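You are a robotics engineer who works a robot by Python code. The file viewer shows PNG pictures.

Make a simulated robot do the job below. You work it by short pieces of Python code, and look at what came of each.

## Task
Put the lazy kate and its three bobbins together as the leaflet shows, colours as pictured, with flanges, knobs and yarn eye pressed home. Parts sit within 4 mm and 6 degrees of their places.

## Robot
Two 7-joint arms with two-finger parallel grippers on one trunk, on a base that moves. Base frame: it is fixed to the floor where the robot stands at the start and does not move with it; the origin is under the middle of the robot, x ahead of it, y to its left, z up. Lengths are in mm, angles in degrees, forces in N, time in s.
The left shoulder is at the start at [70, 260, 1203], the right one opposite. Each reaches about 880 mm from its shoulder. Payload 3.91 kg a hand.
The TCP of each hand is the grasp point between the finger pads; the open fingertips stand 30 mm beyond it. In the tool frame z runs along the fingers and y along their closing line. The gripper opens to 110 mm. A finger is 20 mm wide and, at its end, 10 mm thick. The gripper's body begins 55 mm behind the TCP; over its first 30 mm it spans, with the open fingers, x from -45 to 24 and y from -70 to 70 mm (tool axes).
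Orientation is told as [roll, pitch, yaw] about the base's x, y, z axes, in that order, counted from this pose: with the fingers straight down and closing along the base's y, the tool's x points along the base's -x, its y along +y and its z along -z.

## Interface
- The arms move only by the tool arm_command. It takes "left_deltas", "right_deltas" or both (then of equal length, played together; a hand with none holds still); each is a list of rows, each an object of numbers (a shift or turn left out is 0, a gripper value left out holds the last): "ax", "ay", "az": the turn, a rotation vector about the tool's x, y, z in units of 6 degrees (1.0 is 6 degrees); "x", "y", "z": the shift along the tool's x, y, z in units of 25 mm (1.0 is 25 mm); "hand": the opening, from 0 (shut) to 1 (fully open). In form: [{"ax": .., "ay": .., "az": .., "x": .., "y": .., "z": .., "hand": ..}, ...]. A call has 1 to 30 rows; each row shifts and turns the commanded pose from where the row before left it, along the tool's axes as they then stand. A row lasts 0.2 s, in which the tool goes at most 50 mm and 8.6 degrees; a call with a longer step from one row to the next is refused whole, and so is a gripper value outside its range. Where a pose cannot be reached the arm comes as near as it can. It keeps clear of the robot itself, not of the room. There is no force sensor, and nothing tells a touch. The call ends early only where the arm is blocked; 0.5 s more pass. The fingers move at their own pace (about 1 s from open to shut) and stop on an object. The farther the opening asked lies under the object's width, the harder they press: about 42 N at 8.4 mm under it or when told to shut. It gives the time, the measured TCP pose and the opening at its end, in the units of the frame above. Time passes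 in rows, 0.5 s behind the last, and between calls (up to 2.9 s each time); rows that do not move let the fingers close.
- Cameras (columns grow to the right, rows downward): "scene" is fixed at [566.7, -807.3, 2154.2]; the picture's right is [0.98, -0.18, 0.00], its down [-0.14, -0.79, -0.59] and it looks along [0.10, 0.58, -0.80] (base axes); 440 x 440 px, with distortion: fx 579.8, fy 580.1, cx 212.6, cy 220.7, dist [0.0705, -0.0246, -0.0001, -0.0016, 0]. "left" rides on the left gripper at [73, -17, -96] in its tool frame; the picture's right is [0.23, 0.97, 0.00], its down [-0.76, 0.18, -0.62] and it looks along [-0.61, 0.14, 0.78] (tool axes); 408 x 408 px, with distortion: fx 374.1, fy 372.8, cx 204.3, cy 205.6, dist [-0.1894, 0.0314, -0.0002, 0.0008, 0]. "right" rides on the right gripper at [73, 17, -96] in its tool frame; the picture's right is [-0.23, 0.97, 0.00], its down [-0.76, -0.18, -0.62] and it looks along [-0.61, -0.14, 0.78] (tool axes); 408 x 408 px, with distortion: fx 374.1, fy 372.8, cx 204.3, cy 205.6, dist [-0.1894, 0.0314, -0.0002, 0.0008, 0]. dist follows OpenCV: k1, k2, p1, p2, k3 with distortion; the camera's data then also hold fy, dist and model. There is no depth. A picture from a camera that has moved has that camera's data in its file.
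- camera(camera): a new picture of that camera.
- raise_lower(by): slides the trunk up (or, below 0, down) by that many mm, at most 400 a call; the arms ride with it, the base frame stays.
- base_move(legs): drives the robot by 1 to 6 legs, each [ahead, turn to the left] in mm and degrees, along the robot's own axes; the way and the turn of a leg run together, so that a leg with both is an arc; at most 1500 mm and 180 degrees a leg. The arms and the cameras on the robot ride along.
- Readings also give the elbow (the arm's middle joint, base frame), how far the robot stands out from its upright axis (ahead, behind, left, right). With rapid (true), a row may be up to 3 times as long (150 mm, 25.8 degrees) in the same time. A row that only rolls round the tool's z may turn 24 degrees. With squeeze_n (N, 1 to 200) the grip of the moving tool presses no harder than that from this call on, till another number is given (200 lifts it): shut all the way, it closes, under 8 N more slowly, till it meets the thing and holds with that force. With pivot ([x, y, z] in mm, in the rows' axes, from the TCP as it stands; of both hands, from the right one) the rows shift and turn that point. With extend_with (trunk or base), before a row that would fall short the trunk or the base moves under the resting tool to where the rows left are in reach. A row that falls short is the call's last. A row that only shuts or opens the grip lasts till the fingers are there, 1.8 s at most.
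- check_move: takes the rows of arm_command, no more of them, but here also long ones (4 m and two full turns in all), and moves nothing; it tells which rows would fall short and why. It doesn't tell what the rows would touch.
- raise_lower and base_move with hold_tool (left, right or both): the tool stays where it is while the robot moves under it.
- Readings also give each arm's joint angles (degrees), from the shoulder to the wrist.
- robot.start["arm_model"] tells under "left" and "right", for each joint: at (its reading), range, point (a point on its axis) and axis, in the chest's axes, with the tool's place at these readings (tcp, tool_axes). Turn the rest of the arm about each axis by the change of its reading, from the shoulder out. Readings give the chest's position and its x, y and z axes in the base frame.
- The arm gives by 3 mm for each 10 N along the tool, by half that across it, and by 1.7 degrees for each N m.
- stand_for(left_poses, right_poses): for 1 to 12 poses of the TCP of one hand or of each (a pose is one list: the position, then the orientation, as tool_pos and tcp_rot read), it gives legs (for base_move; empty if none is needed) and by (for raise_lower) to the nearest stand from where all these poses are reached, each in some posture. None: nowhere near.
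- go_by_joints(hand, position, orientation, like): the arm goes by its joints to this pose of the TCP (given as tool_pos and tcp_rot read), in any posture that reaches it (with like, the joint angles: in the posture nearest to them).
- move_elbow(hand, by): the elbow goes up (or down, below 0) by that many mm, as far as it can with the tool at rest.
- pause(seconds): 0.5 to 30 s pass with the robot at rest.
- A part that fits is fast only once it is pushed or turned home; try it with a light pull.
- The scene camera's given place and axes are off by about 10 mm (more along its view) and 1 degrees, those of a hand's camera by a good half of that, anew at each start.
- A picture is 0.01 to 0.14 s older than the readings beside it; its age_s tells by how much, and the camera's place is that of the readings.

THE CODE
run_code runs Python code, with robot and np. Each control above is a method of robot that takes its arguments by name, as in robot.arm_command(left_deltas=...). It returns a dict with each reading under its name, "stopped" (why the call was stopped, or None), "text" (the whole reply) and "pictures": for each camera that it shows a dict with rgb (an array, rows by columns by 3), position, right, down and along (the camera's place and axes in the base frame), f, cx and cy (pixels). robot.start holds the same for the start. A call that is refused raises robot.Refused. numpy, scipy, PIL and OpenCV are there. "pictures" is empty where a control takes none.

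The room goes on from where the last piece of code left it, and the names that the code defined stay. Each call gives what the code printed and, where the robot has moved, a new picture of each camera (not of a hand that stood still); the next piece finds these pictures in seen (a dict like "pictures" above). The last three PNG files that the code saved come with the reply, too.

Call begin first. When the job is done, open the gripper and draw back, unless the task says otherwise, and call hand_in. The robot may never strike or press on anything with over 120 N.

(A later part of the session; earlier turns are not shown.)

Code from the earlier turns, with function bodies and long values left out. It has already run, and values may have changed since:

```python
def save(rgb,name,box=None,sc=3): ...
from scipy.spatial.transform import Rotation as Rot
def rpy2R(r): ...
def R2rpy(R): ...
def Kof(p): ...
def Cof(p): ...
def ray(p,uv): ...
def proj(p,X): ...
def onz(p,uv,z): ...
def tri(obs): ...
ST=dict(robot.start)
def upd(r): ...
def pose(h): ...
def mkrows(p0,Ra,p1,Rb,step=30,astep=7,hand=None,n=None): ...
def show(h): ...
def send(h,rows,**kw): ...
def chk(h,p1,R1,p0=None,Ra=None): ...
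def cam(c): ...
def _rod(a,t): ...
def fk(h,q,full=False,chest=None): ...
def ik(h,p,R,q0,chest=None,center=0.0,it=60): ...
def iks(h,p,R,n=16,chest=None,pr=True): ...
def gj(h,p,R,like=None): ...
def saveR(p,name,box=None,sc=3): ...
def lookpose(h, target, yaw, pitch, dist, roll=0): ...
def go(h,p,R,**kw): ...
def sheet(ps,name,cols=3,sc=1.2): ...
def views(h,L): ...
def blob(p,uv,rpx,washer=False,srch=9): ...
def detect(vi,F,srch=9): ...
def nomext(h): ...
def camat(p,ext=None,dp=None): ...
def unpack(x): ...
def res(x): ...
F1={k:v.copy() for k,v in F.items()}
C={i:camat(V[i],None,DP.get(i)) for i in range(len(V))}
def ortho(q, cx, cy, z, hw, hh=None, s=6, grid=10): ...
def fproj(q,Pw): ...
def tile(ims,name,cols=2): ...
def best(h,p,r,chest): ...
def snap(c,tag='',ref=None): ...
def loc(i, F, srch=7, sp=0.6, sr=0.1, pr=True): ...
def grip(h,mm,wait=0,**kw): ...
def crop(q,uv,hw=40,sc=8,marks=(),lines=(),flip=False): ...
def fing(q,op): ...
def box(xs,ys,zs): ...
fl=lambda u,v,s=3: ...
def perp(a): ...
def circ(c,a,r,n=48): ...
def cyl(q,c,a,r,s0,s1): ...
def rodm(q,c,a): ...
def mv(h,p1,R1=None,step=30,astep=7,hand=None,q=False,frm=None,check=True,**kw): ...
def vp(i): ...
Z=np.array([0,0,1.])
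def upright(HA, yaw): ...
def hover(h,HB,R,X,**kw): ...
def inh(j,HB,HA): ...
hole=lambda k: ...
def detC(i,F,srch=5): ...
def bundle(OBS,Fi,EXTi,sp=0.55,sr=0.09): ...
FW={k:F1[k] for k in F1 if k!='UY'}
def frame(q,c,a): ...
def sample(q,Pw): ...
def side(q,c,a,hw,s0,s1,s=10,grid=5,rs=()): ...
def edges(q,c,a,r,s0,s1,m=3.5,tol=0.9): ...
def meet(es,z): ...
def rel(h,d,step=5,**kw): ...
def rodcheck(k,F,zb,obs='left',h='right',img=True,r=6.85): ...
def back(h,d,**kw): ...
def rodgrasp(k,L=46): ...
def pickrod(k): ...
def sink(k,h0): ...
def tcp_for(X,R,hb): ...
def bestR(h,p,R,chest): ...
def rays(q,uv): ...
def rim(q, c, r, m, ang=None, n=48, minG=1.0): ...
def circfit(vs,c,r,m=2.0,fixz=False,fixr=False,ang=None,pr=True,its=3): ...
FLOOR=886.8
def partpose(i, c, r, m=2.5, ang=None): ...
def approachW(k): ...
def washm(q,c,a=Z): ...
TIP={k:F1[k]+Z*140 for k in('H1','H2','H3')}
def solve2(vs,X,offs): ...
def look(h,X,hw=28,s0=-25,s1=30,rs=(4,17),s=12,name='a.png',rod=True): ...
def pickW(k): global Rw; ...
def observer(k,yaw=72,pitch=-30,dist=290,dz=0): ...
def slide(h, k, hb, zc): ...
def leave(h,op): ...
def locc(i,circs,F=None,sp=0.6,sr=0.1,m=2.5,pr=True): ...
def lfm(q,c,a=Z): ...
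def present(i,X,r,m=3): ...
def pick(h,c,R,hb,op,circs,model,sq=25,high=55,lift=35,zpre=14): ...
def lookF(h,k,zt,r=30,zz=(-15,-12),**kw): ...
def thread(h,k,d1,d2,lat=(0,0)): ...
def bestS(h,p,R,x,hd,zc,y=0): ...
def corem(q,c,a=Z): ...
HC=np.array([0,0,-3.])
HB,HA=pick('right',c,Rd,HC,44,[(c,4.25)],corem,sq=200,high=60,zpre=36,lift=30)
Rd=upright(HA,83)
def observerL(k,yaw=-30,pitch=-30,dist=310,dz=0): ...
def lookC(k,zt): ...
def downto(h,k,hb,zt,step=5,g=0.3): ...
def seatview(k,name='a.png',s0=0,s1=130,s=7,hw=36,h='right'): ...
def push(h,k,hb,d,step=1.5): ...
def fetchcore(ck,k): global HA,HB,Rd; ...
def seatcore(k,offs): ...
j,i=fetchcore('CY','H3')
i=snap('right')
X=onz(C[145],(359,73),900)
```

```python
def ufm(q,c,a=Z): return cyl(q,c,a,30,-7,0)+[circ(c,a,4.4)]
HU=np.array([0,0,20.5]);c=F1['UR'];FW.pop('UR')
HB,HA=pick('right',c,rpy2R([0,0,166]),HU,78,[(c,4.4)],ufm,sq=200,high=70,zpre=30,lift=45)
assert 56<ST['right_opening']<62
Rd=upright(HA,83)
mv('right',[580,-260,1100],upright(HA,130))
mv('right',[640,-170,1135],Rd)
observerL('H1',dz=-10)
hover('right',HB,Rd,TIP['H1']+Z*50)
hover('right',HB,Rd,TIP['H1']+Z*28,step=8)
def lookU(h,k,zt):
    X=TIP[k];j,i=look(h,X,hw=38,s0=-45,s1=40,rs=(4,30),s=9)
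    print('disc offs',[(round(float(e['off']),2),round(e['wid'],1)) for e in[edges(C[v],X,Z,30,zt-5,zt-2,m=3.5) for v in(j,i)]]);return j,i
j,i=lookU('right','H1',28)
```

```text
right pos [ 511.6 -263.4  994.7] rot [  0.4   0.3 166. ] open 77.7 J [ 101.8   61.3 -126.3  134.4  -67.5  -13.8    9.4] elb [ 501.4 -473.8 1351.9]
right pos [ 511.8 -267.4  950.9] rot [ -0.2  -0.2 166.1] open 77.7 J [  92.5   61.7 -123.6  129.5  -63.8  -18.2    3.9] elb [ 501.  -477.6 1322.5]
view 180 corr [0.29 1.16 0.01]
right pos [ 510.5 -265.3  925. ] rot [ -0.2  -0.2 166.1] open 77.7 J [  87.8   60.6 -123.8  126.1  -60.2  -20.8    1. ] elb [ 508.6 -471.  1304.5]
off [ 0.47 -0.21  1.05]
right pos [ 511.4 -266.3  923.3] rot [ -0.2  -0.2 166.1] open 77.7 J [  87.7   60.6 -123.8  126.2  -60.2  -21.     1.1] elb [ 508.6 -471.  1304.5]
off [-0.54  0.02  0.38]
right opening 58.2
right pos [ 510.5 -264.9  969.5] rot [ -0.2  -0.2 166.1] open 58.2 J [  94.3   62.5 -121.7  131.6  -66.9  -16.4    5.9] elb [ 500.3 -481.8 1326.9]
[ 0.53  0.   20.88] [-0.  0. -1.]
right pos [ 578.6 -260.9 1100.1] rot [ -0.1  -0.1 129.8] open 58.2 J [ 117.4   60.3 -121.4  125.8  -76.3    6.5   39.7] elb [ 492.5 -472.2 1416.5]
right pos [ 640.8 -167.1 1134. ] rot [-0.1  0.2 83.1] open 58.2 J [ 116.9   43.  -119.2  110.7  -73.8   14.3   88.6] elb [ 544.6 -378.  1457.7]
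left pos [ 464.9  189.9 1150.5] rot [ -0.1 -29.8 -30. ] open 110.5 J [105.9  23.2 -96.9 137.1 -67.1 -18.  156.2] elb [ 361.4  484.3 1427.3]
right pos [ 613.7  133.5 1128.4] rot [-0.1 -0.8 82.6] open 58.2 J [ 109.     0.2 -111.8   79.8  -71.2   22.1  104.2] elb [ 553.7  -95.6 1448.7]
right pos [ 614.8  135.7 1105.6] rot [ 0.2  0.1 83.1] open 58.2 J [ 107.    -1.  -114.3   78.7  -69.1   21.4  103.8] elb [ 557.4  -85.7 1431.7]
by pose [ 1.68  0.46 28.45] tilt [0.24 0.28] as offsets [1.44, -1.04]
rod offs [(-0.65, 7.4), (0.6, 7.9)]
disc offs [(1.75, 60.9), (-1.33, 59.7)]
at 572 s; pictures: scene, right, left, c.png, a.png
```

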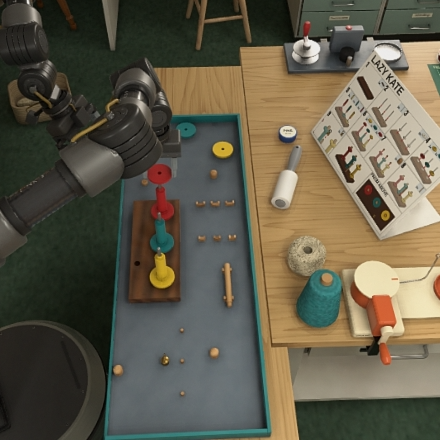

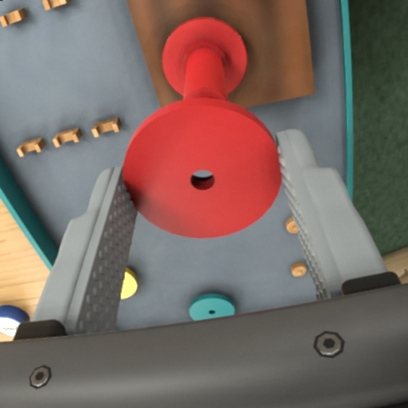

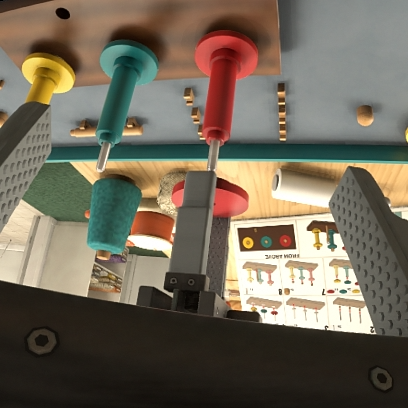

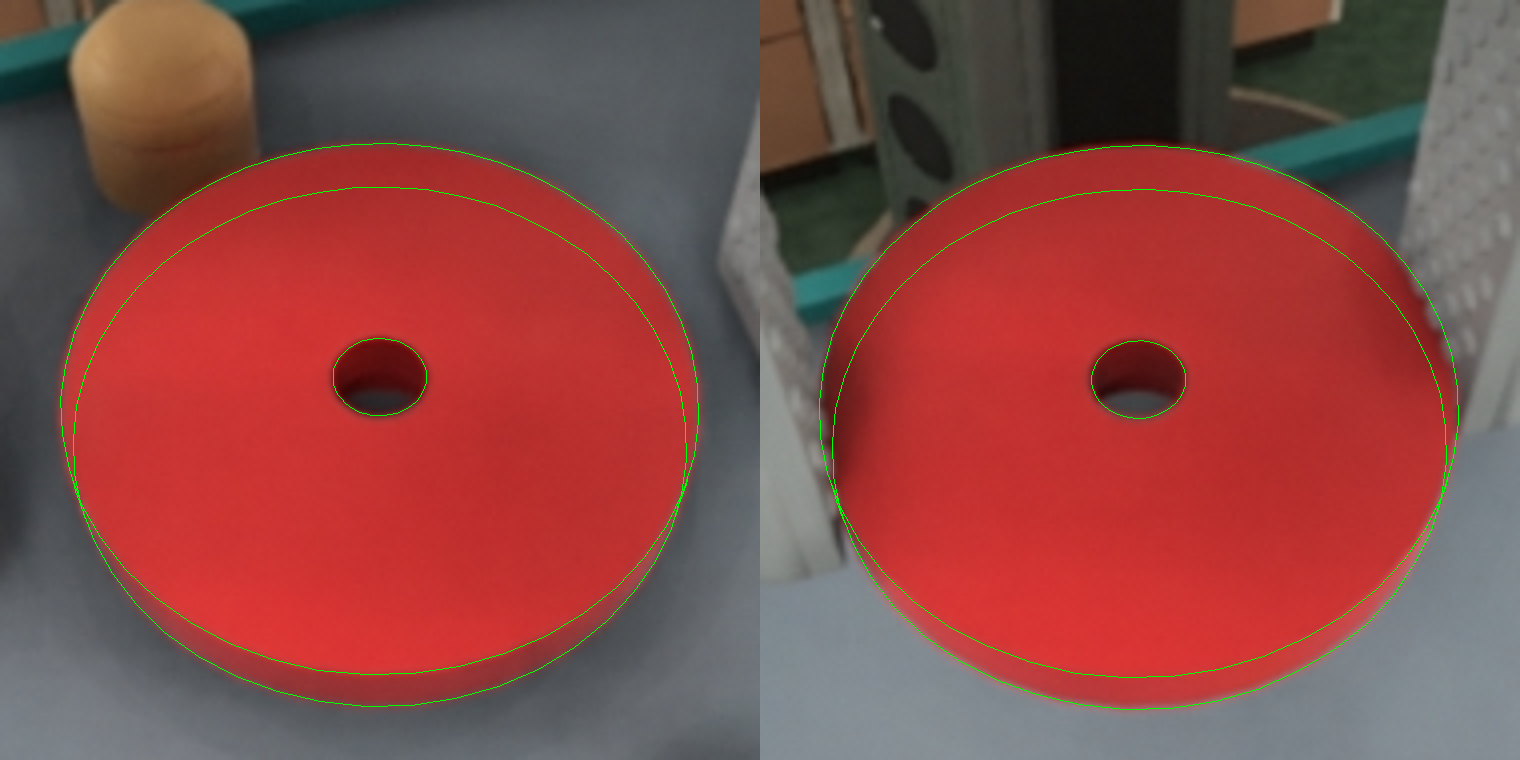

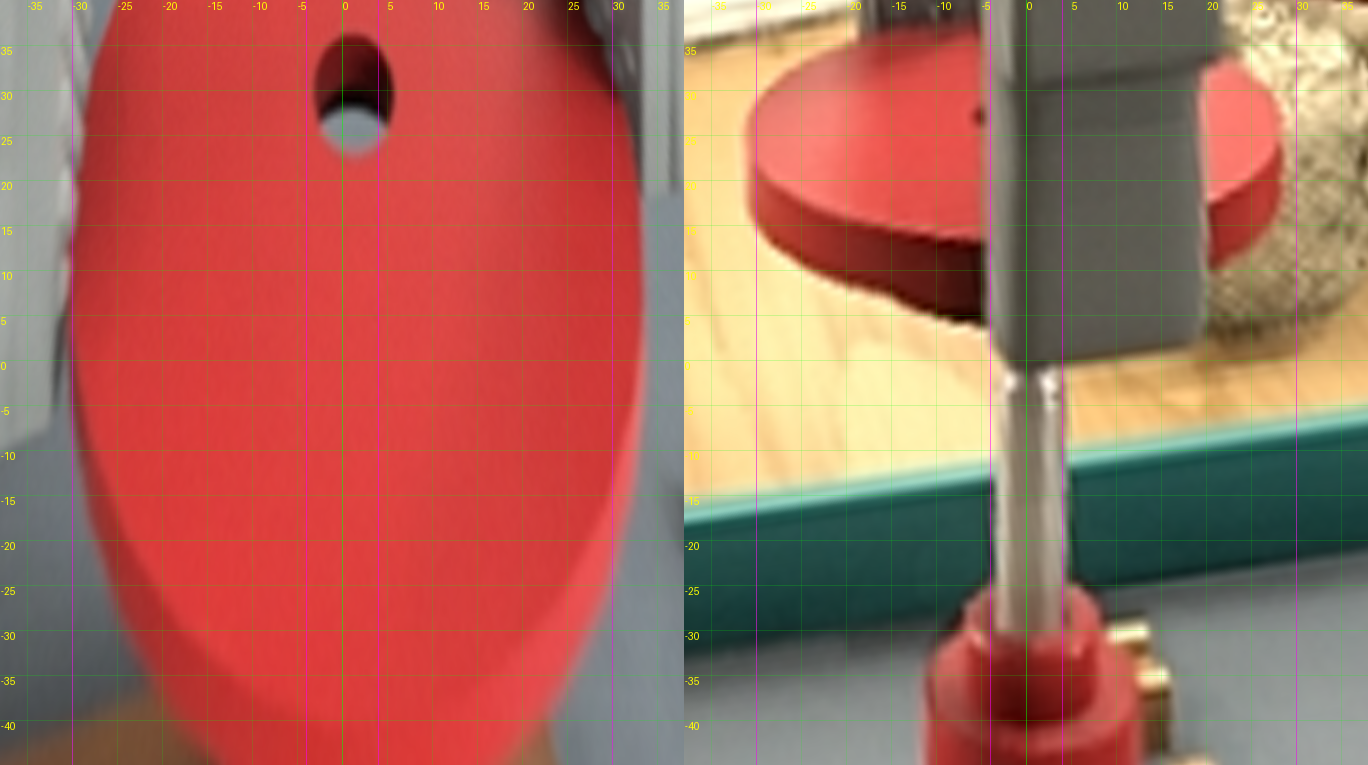

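```python
def offU(h,k,j,i,zt):
    X=TIP[k];b,a=inh(j,HB,HA)
    hole=circfit([j],b,4.4,m=1.5,fixz=True,fixr=True,pr=False)[:3]
    n=frame(C[j],X,Z)[1];ec=edges(C[j],F1[k],Z,12,38,62,m=3)
    er=edges(C[i],X,Z,3.9,-22,-10,m=2.5,tol=.6);ed=edges(C[i],X,Z,30,zt-7,zt-3,m=3.5)
    o=(n@(hole-X)-ec['off'],ed['off']-er['off'])
    print('own: hole %.2f core %.2f (w %.1f) | obs: disc %.2f (w %.1f) rod %.2f (w %.1f)'%(n@(hole-X),ec['off'],ec['wid'],ed['off'],ed['wid'],er['off'],er['wid']));e=solve2((j,i),X,o);print('err',e);return e
e=offU('right','H1',j,i,28)
rel('right',[-.85*e[0],-.85*e[1],-3],step=3)
j,i=lookU('right','H1',25);e=offU('right','H1',j,i,25)
```

```text
own: hole 1.33 core -1.07 (w 24.8) | obs: disc -1.25 (w 59.6) rod 0.62 (w 8.0)
err [2.85 0.89]
right pos [ 612.4  134.8 1102.6] rot [ 0.2  0.1 83. ] open 58.2 J [ 106.7   -0.7 -114.    79.6  -69.1   20.8  104.5] elb [ 555.8  -90.1 1432.6]
by pose [-0.72 -0.44 25.45] tilt [0.24 0.28] as offsets [-0.52, 0.68]
rod offs [(2.0, 7.2), (0.6, 7.9)]
disc offs [(-0.55, 60.9), (1.07, 60.6)]
own: hole -0.61 core -0.65 (w 24.5) | obs: disc 0.90 (w 60.4) rod 0.60 (w 7.9)
err [-0.07 -0.29]
at 573 s; pictures: scene, a.png
```

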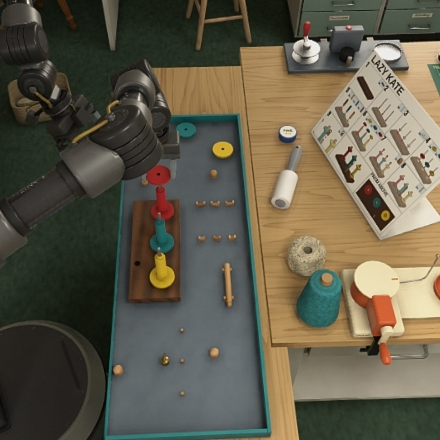

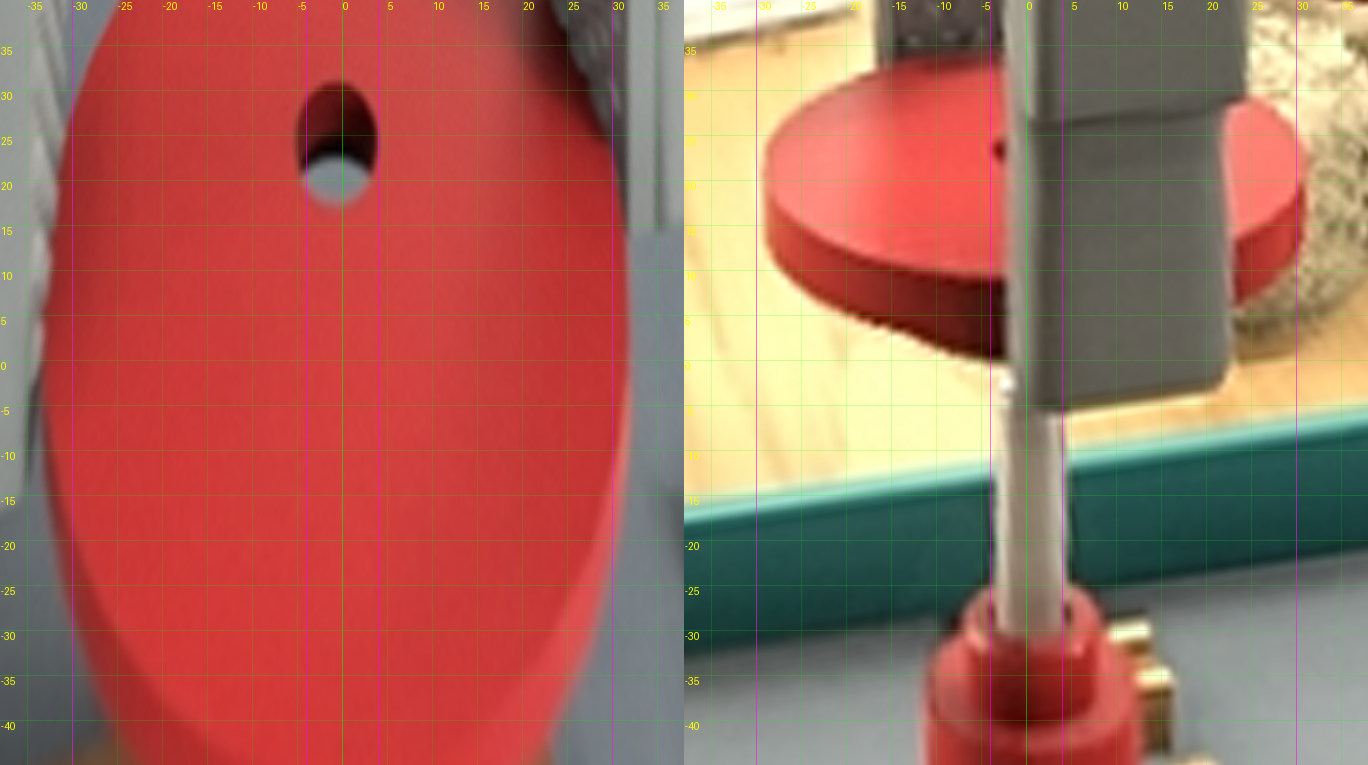

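```python
rel('right',[0,0.2,-12],step=3);b=push('right','H1',HB,20,step=2)
assert b[2]<135.5
for d in(5,4,3,3,3,3):push('right','H1',HB,d)
observerL('H1',dz=-45,pitch=-40,yaw=-45,dist=300)
i=snap('left');side(C[i],F1['H1'],Z,40,70,150,10).save('a.png')
```

```text
right pos [ 611.7  135.5 1089.8] rot [ 0.2  0.1 83.1] open 58.2 J [ 105.4   -0.9 -114.4   79.4  -68.5   19.7  104.5] elb [ 558.2  -88.9 1423.8]
pushed 20 at [ -2.02  -0.54 132.75] fk z 131.88
pushed 5 at [ -1.42  -1.44 128.05] fk z 127.49
pushed 4 at [ -0.92   0.16 122.95] fk z 123.71
pushed 3 at [ -1.52   0.46 120.55] fk z 120.65
pushed 3 at [ -2.01   0.78 120.84] fk z 119.79
pushed 3 at [ -2.01   0.78 120.84] fk z 121.41
pushed 3 at [ -2.17   0.78 120.84] fk z 121.06
left pos [ 483.2  230.7 1083.7] rot [  0.3 -40.  -45.1] open 110.5 J [ 84.6  41.6 -93.4 129.6 -48.7 -22.5 105.5] elb [ 287.5  575.1 1303.5]
at 583 s; pictures: scene, right, left, a.png
```

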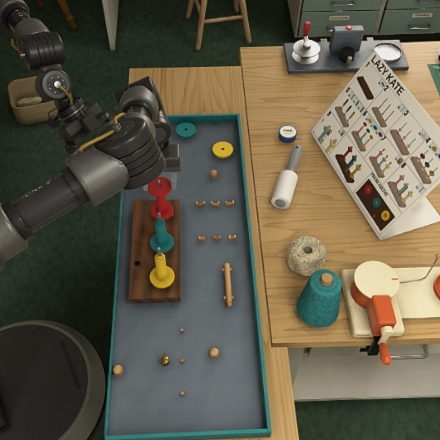

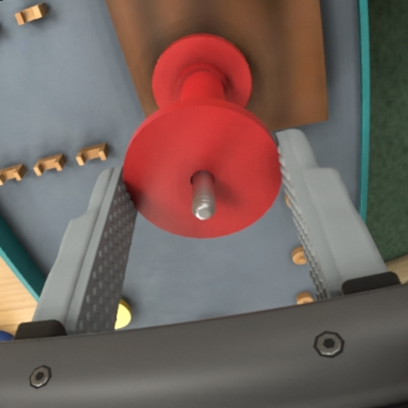

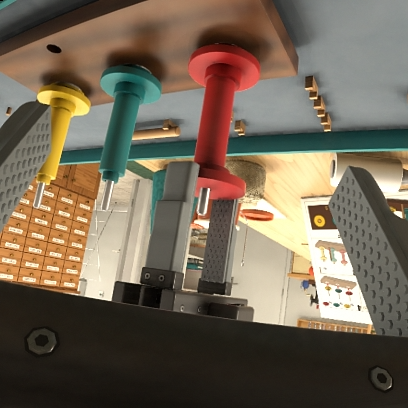

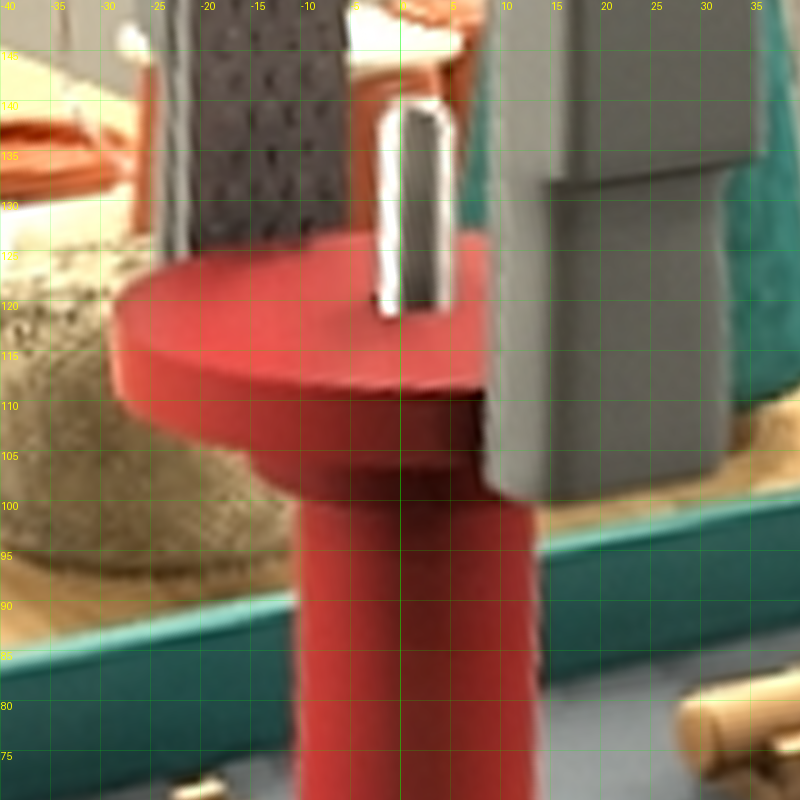

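```python
push('right','H1',HB,4)
i=snap('left');ims=[side(C[i],F1['H1'],Z,36,-10,150,6)]
push('right','H1',HB,-13,step=3);push('right','H1',HB,-2,step=1)
i=snap('left');ims+=[side(C[i],F1['H1'],Z,36,-10,150,6)]
push('right','H1',HB,-3,step=1)
i=snap('left');ims+=[side(C[i],F1['H1'],Z,36,-10,150,6)]
tile(ims,'a.png',3)
```

```text
pushed 4 at [ -2.27   1.08 120.74] fk z 120.63
pushed -13 at [ -1.61   0.48 120.94] fk z 121.38
pushed -2 at [ -0.49  -1.15 123.85] fk z 124.28
pushed -3 at [ -1.45  -0.69 125.05] fk z 126.12
at 587 s; pictures: scene, right, a.png
```

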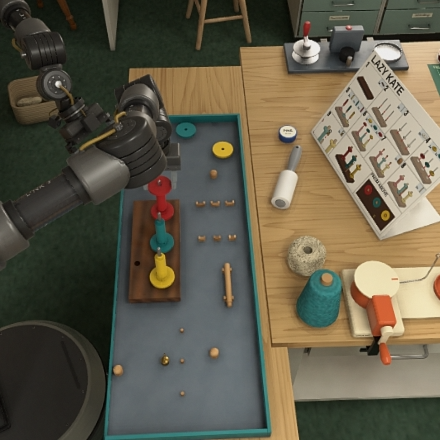

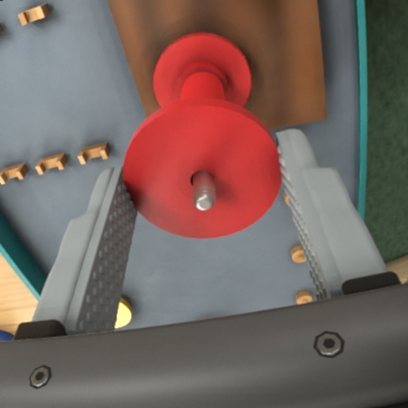

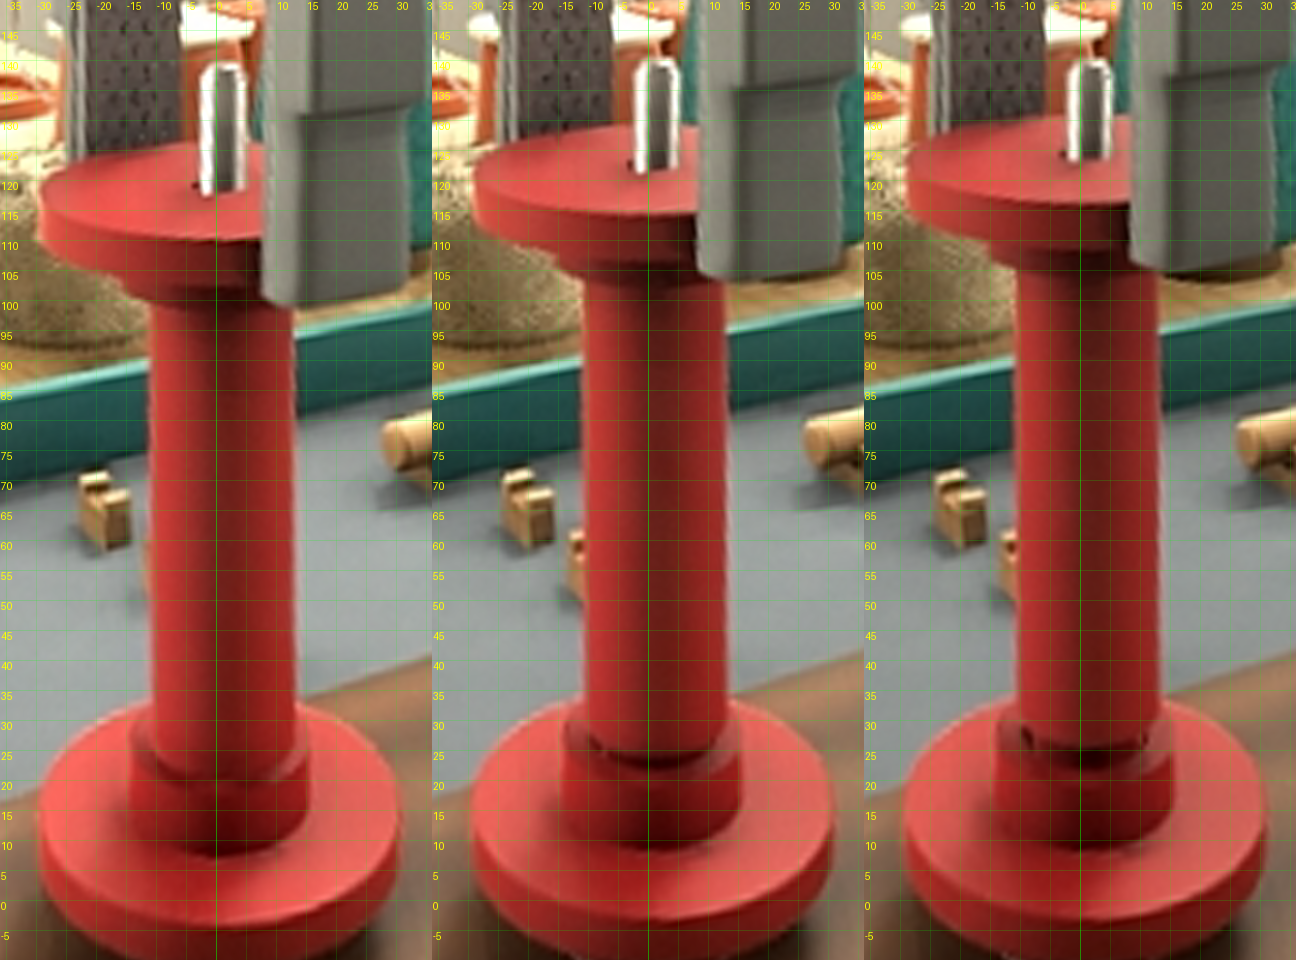

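```python
push('right','H1',HB,10);push('right','H1',HB,-5,step=3)
grip('right',78);rel('right',[0,0,110],step=25)
mv('right',[600,-250,1180],rpy2R([0,-10,83]))
mv('left',[500,300,1180],rpy2R([0,-15,-50]))
for x,hd,zc in((125,-8,1290),(125,0,1290)):
    print(x,hd,zc)
    for p,yaw in(([806,355,923],-60),([720,451,923],-97),([588,-64,1110],-97),([588,-64,1055],-97)):print('  ',p,bestS('left',p,rpy2R([0,0,yaw]),x,hd,zc))
    for k,yaw in(('H1',35),('H3',35),('H3',50)):
        p,R=lookpose('right',TIP[k],yaw,-30,300);print('  obs',k,bestS('right',p,R,x,hd,zc))
```

```text
pushed 10 at [ -0.19  -0.15 119.85] fk z 120.92
pushed -5 at [ -0.02  -0.21 119.94] fk z 120.52
right opening 78.0
right pos [ 612.6  135.1 1168.9] rot [ 0.2  0.  83. ] open 78.0 J [ 115.3   -1.1 -114.8   79.8  -69.6   29.5  104.5] elb [ 538.9  -94.5 1480.9]
right pos [ 598.7 -249.5 1180.7] rot [ 0.  -9.8 83.2] open 78.0 J [ 129.7   63.7 -120.2  121.6  -76.5   19.2   80.8] elb [ 461.9 -496.8 1442.7]
left pos [ 497.1  298.6 1178.9] rot [ -0.2 -15.  -49.6] open 110.5 J [109.8  34.5 -97.2 116.3 -71.6  12.2 108.6] elb [ 306.4  540.1 1439.1]
125 -8 1290
   [806, 355, 923] None
   [720, 451, 923] (array([  89.,   22., -120.,   46.,  -66.,   20.,   13.]), 18)
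   [588, -64, 1110] (array([ 118.,  -22., -112.,   79.,  -62.,   32.,   88.]), 1)
   [588, -64, 1055] (array([ 110.,  -22., -112.,   78.,  -64.,   24.,   87.]), 1)
  obs H1 None
  obs H3 None
  obs H3 None
125 0 1290
   [806, 355, 923] None
   [720, 451, 923] (array([  87.,    3., -144.,   29.,  -54.,   43.,   18.]), 3)
   [588, -64, 1110] None
   [588, -64, 1055] None
  obs H1 None
  obs H3 None
  obs H3 None
at 597 s; pictures: scene, right, left
```

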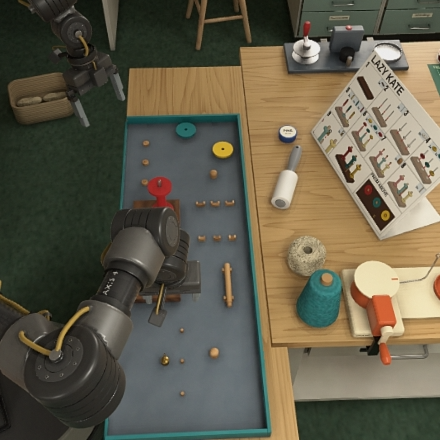

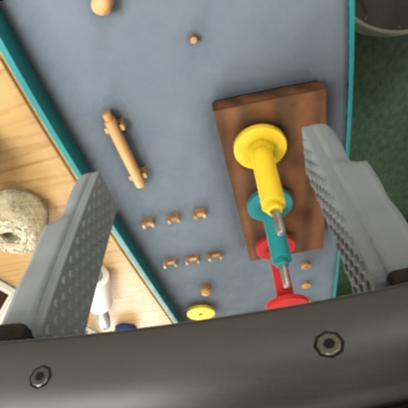

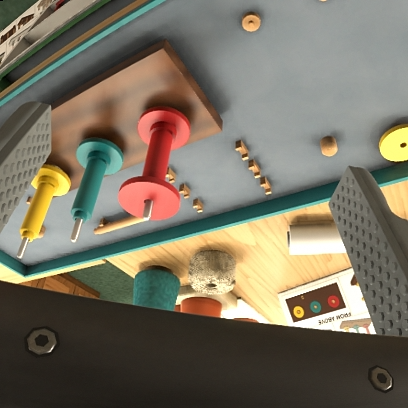

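```python
def bestS(h,p,R,x,hd,zc,y=0):
    A=Rot.from_euler('z',hd,degrees=True).as_matrix();keep=ST['chest axes'];ST['chest axes']=np.eye(3).tolist()
    try: return bestR(h,A.T@(np.array(p,float)-[x,y,0]),A.T@R,[0,0,zc])
    finally: ST['chest axes']=keep
for x,hd,zc in((110,-10,1290),(90,-15,1290)):
    print(x,hd,zc)
    for p,yaw in(([806,355,923],-60),([720,451,923],-97),([588,-64,1110],-97),([588,-64,1055],-97)):print('  ',p,bestS('left',p,rpy2R([0,0,yaw]),x,hd,zc))
    for k,yaw in(('H1',35),('H3',35),('H3',50)):
        p,R=lookpose('right',TIP[k],yaw,-30,300);print('  obs',k,bestS('right',p,R,x,hd,zc))
```

```text
110 -10 1290
   [806, 355, 923] (array([  88.,   35., -119.,   47.,  -66.,   19.,   57.]), 18)
   [720, 451, 923] (array([  90.,   56., -115.,   71.,  -67.,    8.,   20.]), 17)
   [588, -64, 1110] (array([ 119.,    1., -115.,  100.,  -61.,   24.,  102.]), 23)
   [588, -64, 1055] (array([ 111.,    0., -116.,   99.,  -62.,   17.,  101.]), 22)
  obs H1 None
  obs H3 None
  obs H3 None
90 -15 1290
   [806, 355, 923] (array([  88.,   40., -118.,   46.,  -67.,   19.,   55.]), 17)
   [720, 451, 923] (array([  89.,   62., -113.,   70.,  -67.,    8.,   17.]), 17)
   [588, -64, 1110] (array([ 119.,    7., -117.,  102.,  -62.,   23.,  102.]), 22)
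   [588, -64, 1055] (array([ 112.,    7., -117.,  101.,  -62.,   16.,  101.]), 22)
  obs H1 None
  obs H3 (array([ 126.,   13., -107.,  141.,  -51.,  -13.,  167.]), 3)
  obs H3 (array([ 116.,   27., -100.,  135.,  -54.,   -4.,  137.]), 9)
at 597 s; pictures: none, as the robot has not moved
```

```python
upd(robot.base_move(legs=[[0,-17],[30,0],[0,-10]]));upd(robot.raise_lower(by=-30));print(ST['robot x, y, heading'],ST['chest position']);show('left');show('right')
mv('left',[700,420,1070],rpy2R([0,0,-60]))
i=snap('left');loc(i,FW)
X=onz(C[112],(205,206),902.6);print(X)
F1['UY']=circfit([1,112,i],X,30,m=2.5,ang=(-90,90))[:3];circfit([0,1,2,112,i],F1['UT'],30,m=1.5,ang=(-90,90))
c=circfit([1,112,i],F1['UY'],4.4,m=1)
```

```text
[100.1, -2.8, -10.0] [102.8, -0.1, 1303.7]
left pos [ 616.8   74.8 1153.1] rot [ -0.1 -15.1 -76.5] open 110.5 J [109.8  34.4 -97.1 116.1 -71.6  12.3 108.4] elb [ 556.5  374.4 1411.3]
right pos [ 456.8 -462.2 1151.8] rot [-0.1 -9.9 56.3] open 78.0 J [ 129.8   63.7 -120.1  121.7  -76.6   19.2   80.9] elb [ 221.6 -617.7 1415.6]
left pos [ 700.9  420.  1069.3] rot [ -0.2  -0.2 -59.9] open 110.5 J [ 113.2   57.  -124.    85.1  -76.9   13.8   66. ] elb [ 482.1  506.1 1379.6]
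view 192 corr [-0.4   0.61 -0.13  0.03  0.03  0.01] {'UT': [-0.0, 0.1]}
[815.05 354.6  902.6 ]
circle [815.2  354.43 902.43  30.49] n 144 med res 0.25
circle [719.8  451.19 902.88  30.08] n 232 med res 0.1
circle [815.18 354.53 902.69   4.16] n 144 med res 0.16
at 604 s; pictures: scene, right, left
```

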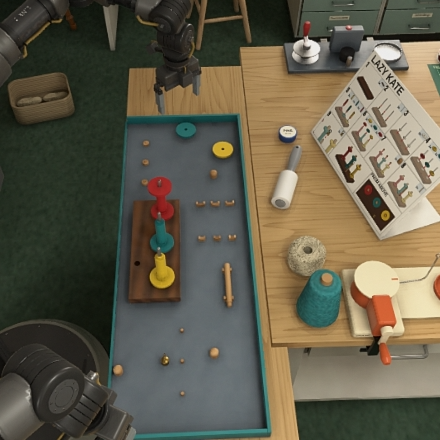

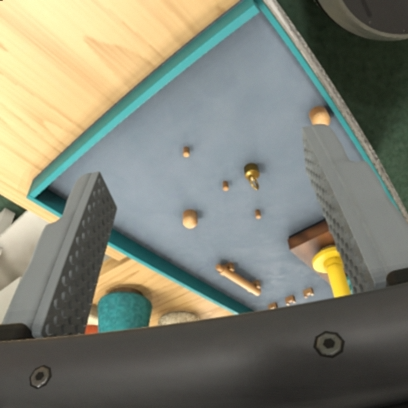

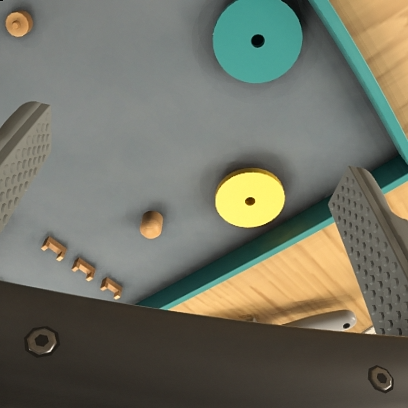

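```python
def fetchU(key,k,pyaw,yaw=-52,oyaw=55):
    global HB,HA
    c=F1[key];FW.pop(key,None)
    HB,HA=pick('left',c,rpy2R([0,0,pyaw]),HU,76,[(c,4.4)],ufm,sq=200,high=70,zpre=30,lift=45)
    assert 56<ST['left_opening']<62
    R=upright(HA,yaw)
    mv('left',[690,270,1135],R)
    hover('left',HB,R,TIP[k]+Z*55)
    p,Ro=lookpose('right',TIP[k]-Z*15,oyaw,-30,310);mv('right',p,Ro,hand=1)
    hover('left',HB,R,TIP[k]+Z*30,step=8)
    for it in range(3):
        zt=30-2*it;j=snap('left');i=snap('right');e=offU('left',k,j,i,zt)
        if np.hypot(*e)<0.6 or np.hypot(*e)>5 or it==2:break
        rel('left',[-.85*e[0],-.85*e[1],-2],step=3)
    tile([side(C[v],TIP[k],Z,38,-110,40,5,rs=(4,12,30)) for v in(j,i)],'a.png');print(inh(j,HB,HA)[0]-TIP[k]);return e
e=fetchU('UT','H2',-97)
```

```text
left pos [718.8 452.3 993.4] rot [  0.    0.1 -97.3] open 76.1 J [ 104.6   55.1 -129.1   75.1  -65.7   14.7   23.2] elb [ 498.2  494.3 1342.3]
left pos [720.3 451.5 952.7] rot [  0.    0.1 -97.1] open 76.1 J [  94.3   55.1 -119.8   70.9  -65.7   10.5   20.4] elb [ 501.8  493.5 1304.4]
view 193 corr [ 0.51 -0.13  0.07]
left pos [720.6 450.6 924.5] rot [ -0.1   0.1 -96.7] open 76.1 J [  91.9   53.7 -122.5   69.3  -61.2   11.5   21.6] elb [ 508.6  483.7 1292.7]
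off [0.24 0.28 0.5 ]
left opening 58.7
left pos [718.7 449.4 968.1] rot [ -0.1   0.1 -96.7] open 58.7 J [  97.6   55.5 -121.4   72.6  -67.1   11.3   21.7] elb [ 501.   493.  1316.9]
[-0.3  0.  21. ] [ 0.  0. -1.]
left pos [ 688.7  268.9 1133.9] rot [  0.3   0.2 -51.9] open 58.7 J [ 122.1   42.2 -125.1   98.9  -74.5   20.7  100.4] elb [ 518.1  431.3 1444.3]
left pos [ 601.4   37.8 1134.9] rot [ -0.1   0.2 -52. ] open 58.7 J [ 117.    17.2 -110.6  109.   -70.1   20.7  138.9] elb [ 563.2  270.  1461.1]
right pos [ 488.1  -76.8 1147.4] rot [  0.2 -29.8  55.2] open 109.9 J [ 115.8   16.3 -103.   134.7  -50.9  -10.2  143.6] elb [ 445.5 -403.2 1460.1]
left pos [ 599.2   36.5 1108.5] rot [ -0.1   0.2 -52. ] open 58.7 J [ 113.8   16.6 -111.3  109.4  -69.1   17.1  139.7] elb [ 567.6  264.1 1441.2]
own: hole 0.06 core 0.33 (w 24.5) | obs: disc -1.03 (w 59.6) rod -1.53 (w 8.1)
err [ 0.56 -0.14]
[-0.97  0.87 31.21]
at 621 s; pictures: scene, right, left, c.png, a.png
```

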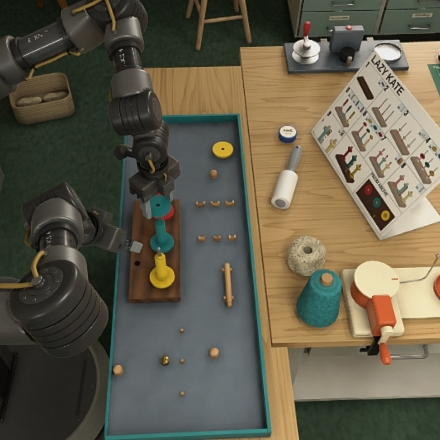

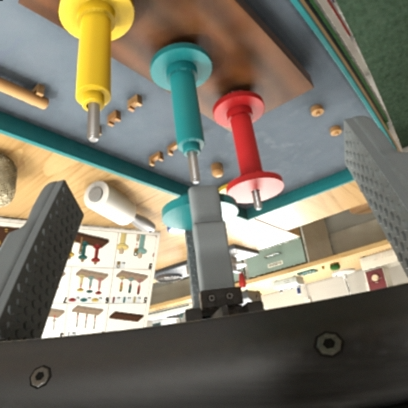

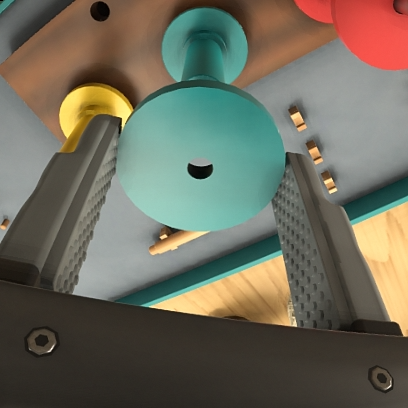

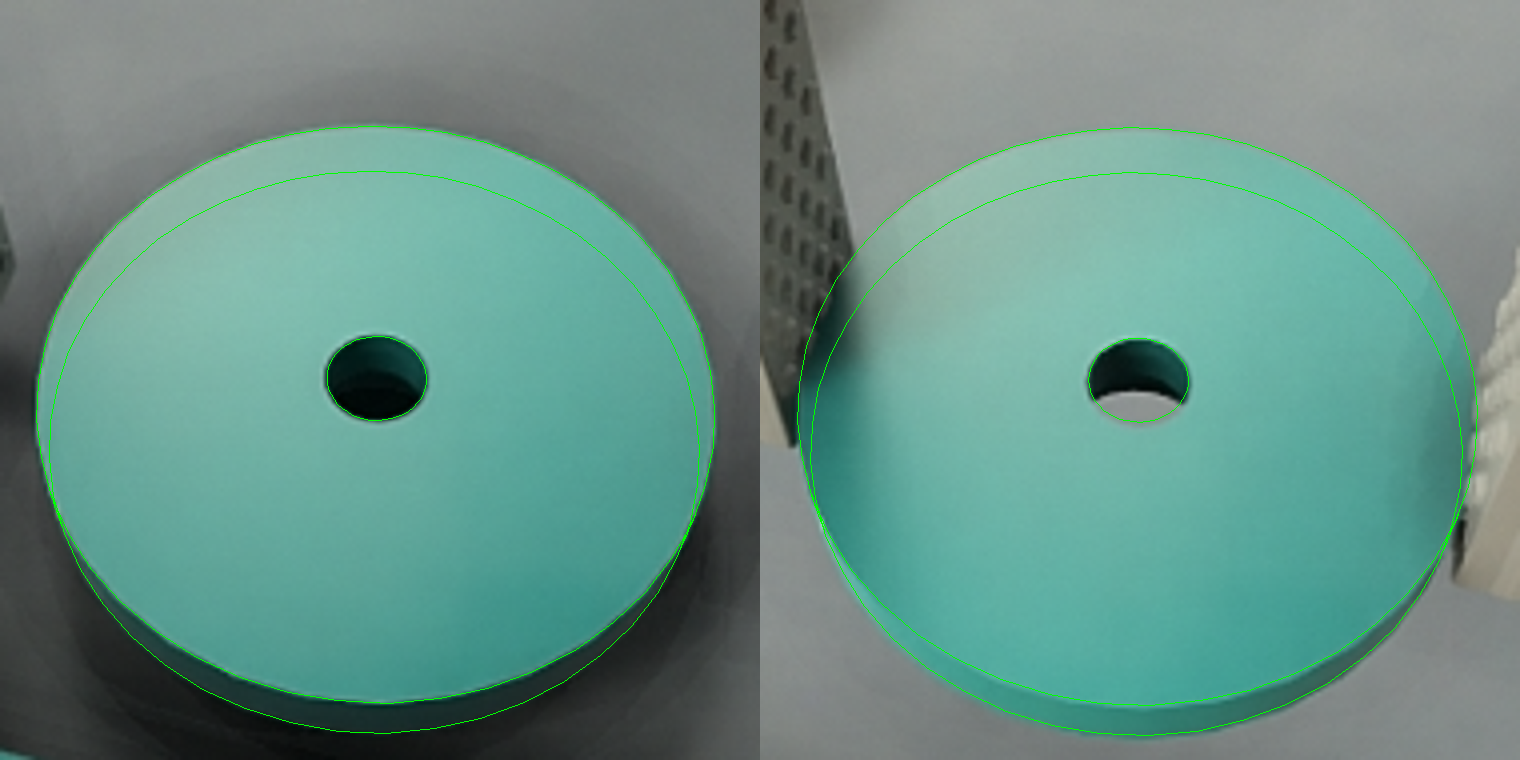

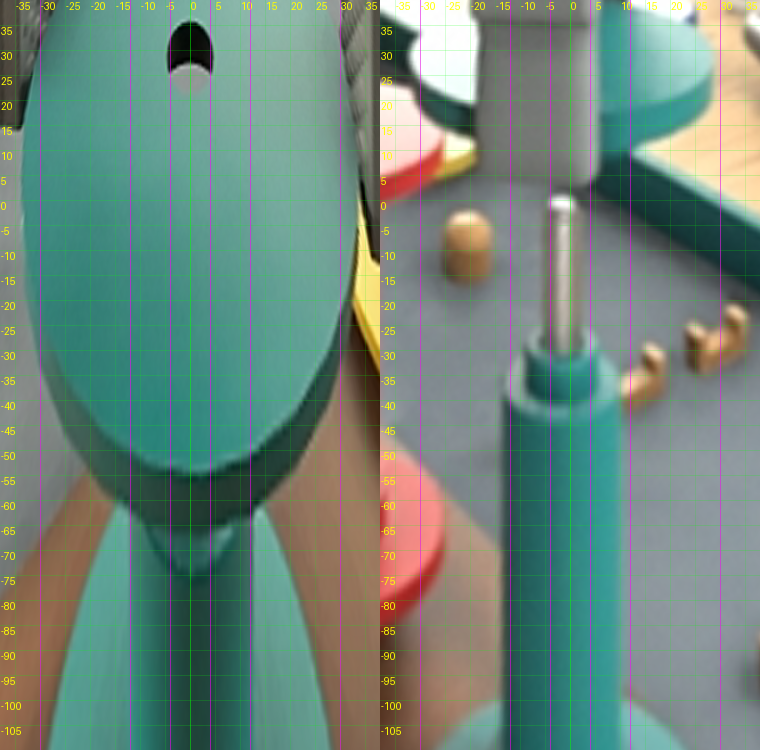

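```python
def seatU(k,e):
    h='left';rel(h,[-.85*e[0],-.85*e[1],-5],step=3);p0,Ra=pose(h);b=p0+Ra@HB-F1[k]
    b=push(h,k,HB,b[2]-150,step=4);b=push(h,k,HB,b[2]-133,step=2);assert b[2]<135.5
    b=push(h,k,HB,b[2]-121,step=2);b=push(h,k,HB,12);assert b[2]<122.5
    i=snap('right');ims=[side(C[i],F1[k],Z,36,-10,150,6)]
    push(h,k,HB,-12,step=3);push(h,k,HB,-5,step=1.5)
    i=snap('right');ims+=[side(C[i],F1[k],Z,36,-10,150,6)]
    push(h,k,HB,10);push(h,k,HB,-5,step=3)
    grip(h,76);rel(h,[0,0,80],step=25)
    i=snap('right');ims+=[side(C[i],F1[k],Z,36,-10,150,6)];tile(ims,'b.png',3)
seatU('H2',e)
```

```text
left pos [ 600.6   35.8 1102.3] rot [ -0.1   0.2 -52. ] open 58.7 J [ 113.2   16.7 -111.5  109.6  -68.9   16.4  139.8] elb [ 570.9  261.1 1438.2]
pushed 15.007731861411912 at [ -1.37  -0.43 149.61] fk z 149.75
pushed 16.60773186141205 at [  0.23  -1.23 133.91] fk z 136.08
pushed 12.907731861412003 at [ -0.87  -0.43 122.01] fk z 122.85
pushed 12 at [ -1.16  -0.45 121.71] fk z 120.77
pushed -12 at [ -0.72  -0.28 120.41] fk z 120.41
pushed -5 at [  0.23  -0.89 125.41] fk z 124.87
pushed 10 at [  0.01   0.33 121.21] fk z 120.19
pushed -5 at [  0.43   0.17 121.21] fk z 121.72
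left opening 75.5
left pos [ 600.6   35.1 1137.1] rot [ -0.2   0.2 -52. ] open 75.5 J [ 117.1   17.  -109.7  109.2  -70.8   21.   139.3] elb [ 559.4  264.4 1461.6]
at 636 s; pictures: scene, left, b.png
```

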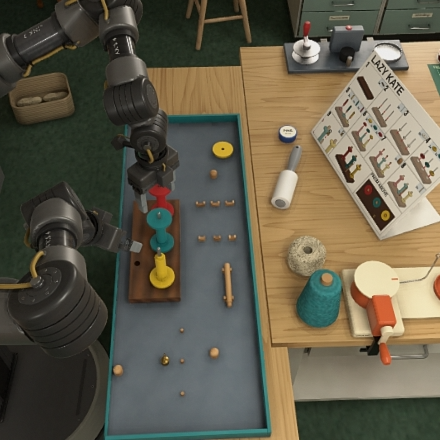

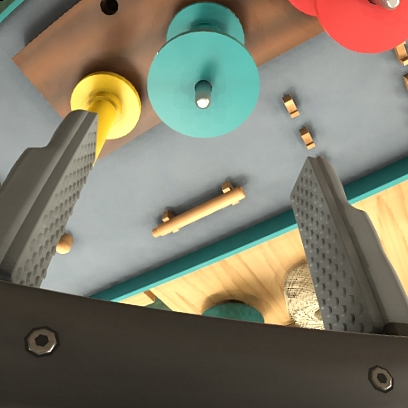

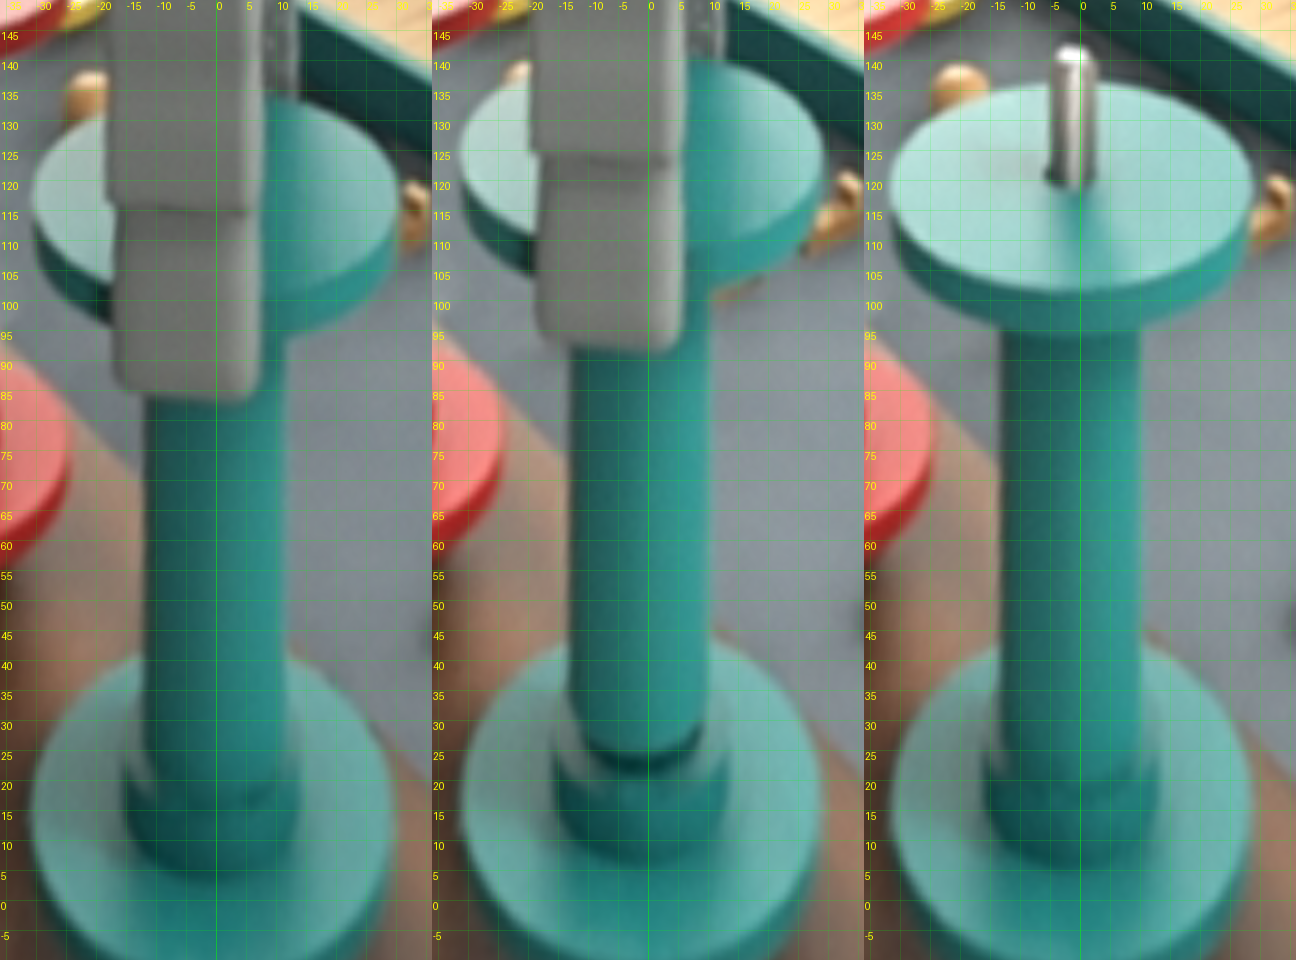

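```python
p,Ro=lookpose('right',TIP['H3']-Z*15,60,-30,330);mv('right',p,Ro)
mv('left',[760,320,1100],rpy2R([0,0,-30]))
e=fetchU('UY','H3',-25,yaw=-55,oyaw=60)
```

```text
right pos [ 475.1 -197.8 1154. ] rot [  0.  -30.4  59.7] open 109.9 J [ 115.7   41.3 -104.7  140.7  -50.4   -1.5  121.5] elb [ 359.6 -538.6 1429.6]
left pos [ 762.1  317.4 1100.3] rot [ -0.3  -0.2 -30.5] open 75.5 J [ 114.9   38.7 -130.1   75.6  -71.2   24.7  103.7] elb [ 538.4  408.6 1414.6]
left pos [813.9 356.2 993.4] rot [  0.3   0.  -24.7] open 75.5 J [  95.7   32.4 -126.4   46.2  -68.    25.7   92.8] elb [ 578.1  362.6 1319.4]
left pos [814.5 354.5 952.9] rot [ -0.1  -0.1 -24.6] open 75.5 J [  90.4   30.8 -126.2   41.6  -64.5   26.4   92.2] elb [ 582.   352.2 1285.7]
view 201 corr [0.45 0.24 0.16]
left pos [816.7 355.4 922.8] rot [ -0.1  -0.1 -25. ] open 75.5 J [  86.5   28.8 -127.    36.7  -61.7   28.1   91.1] elb [ 580.7  342.8 1264.1]
off [ 1.31  0.63 -0.51]
left pos [814.5 353.1 923.6] rot [ -0.1  -0.1 -25.1] open 75.5 J [  86.8   29.5 -126.2   38.3  -62.    26.8   91.5] elb [ 581.2  346.6 1265.8]
off [-0.34 -0.26  0.48]
left opening 56.3
left pos [814.9 353.3 968.3] rot [ -0.1  -0.1 -25.1] open 56.3 J [  91.9   31.6 -124.5   43.1  -66.7   25.1   91.1] elb [ 575.9  358.1 1298. ]
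[-0.2   0.   20.98] [-0.  0. -1.]
left pos [ 688.9  269.4 1134.9] rot [  0.1   0.1 -55. ] open 56.3 J [ 121.7   42.6 -124.2   99.   -75.    20.5   97.3] elb [ 514.   430.  1441.5]
left pos [ 586.3  -61.3 1132.2] rot [ -0.1  -0.3 -55.4] open 56.3 J [ 114.7    3.  -107.5   97.8  -70.5   22.2  139.7] elb [ 557.8  172.7 1453.8]
right pos [ 486.7 -186.8 1146.8] rot [ -0.3 -30.   60.5] open 109.9 J [ 114.8   38.  -105.8  137.9  -49.6   -2.5  120.9] elb [ 376.7 -527.  1429.1]
left pos [ 587.9  -63.6 1107. ] rot [  0.   -0.1 -55. ] open 56.3 J [ 111.8    2.4 -108.5   97.6  -69.6   19.2  140.3] elb [ 566.4  167.4 1437. ]
own: hole -0.30 core -0.20 (w 23.3) | obs: disc -0.50 (w 60.9) rod -3.15 (w 7.2)
err [ 1.96 -1.79]
left pos [ 587.5  -63.5 1105.3] rot [  0.   -0.1 -55. ] open 56.3 J [ 111.6    2.6 -108.5   97.9  -69.6   18.9  140.5] elb [ 564.3  170.5 1436.3]
own: hole -0.09 core 0.20 (w 23.1) | obs: disc 4.60 (w 59.1) rod -3.15 (w 7.2)
err [ 5.76 -5.2 ]
[ 0.03  0.15 28.04]
at 658 s; pictures: scene, right, left, c.png, a.png
```

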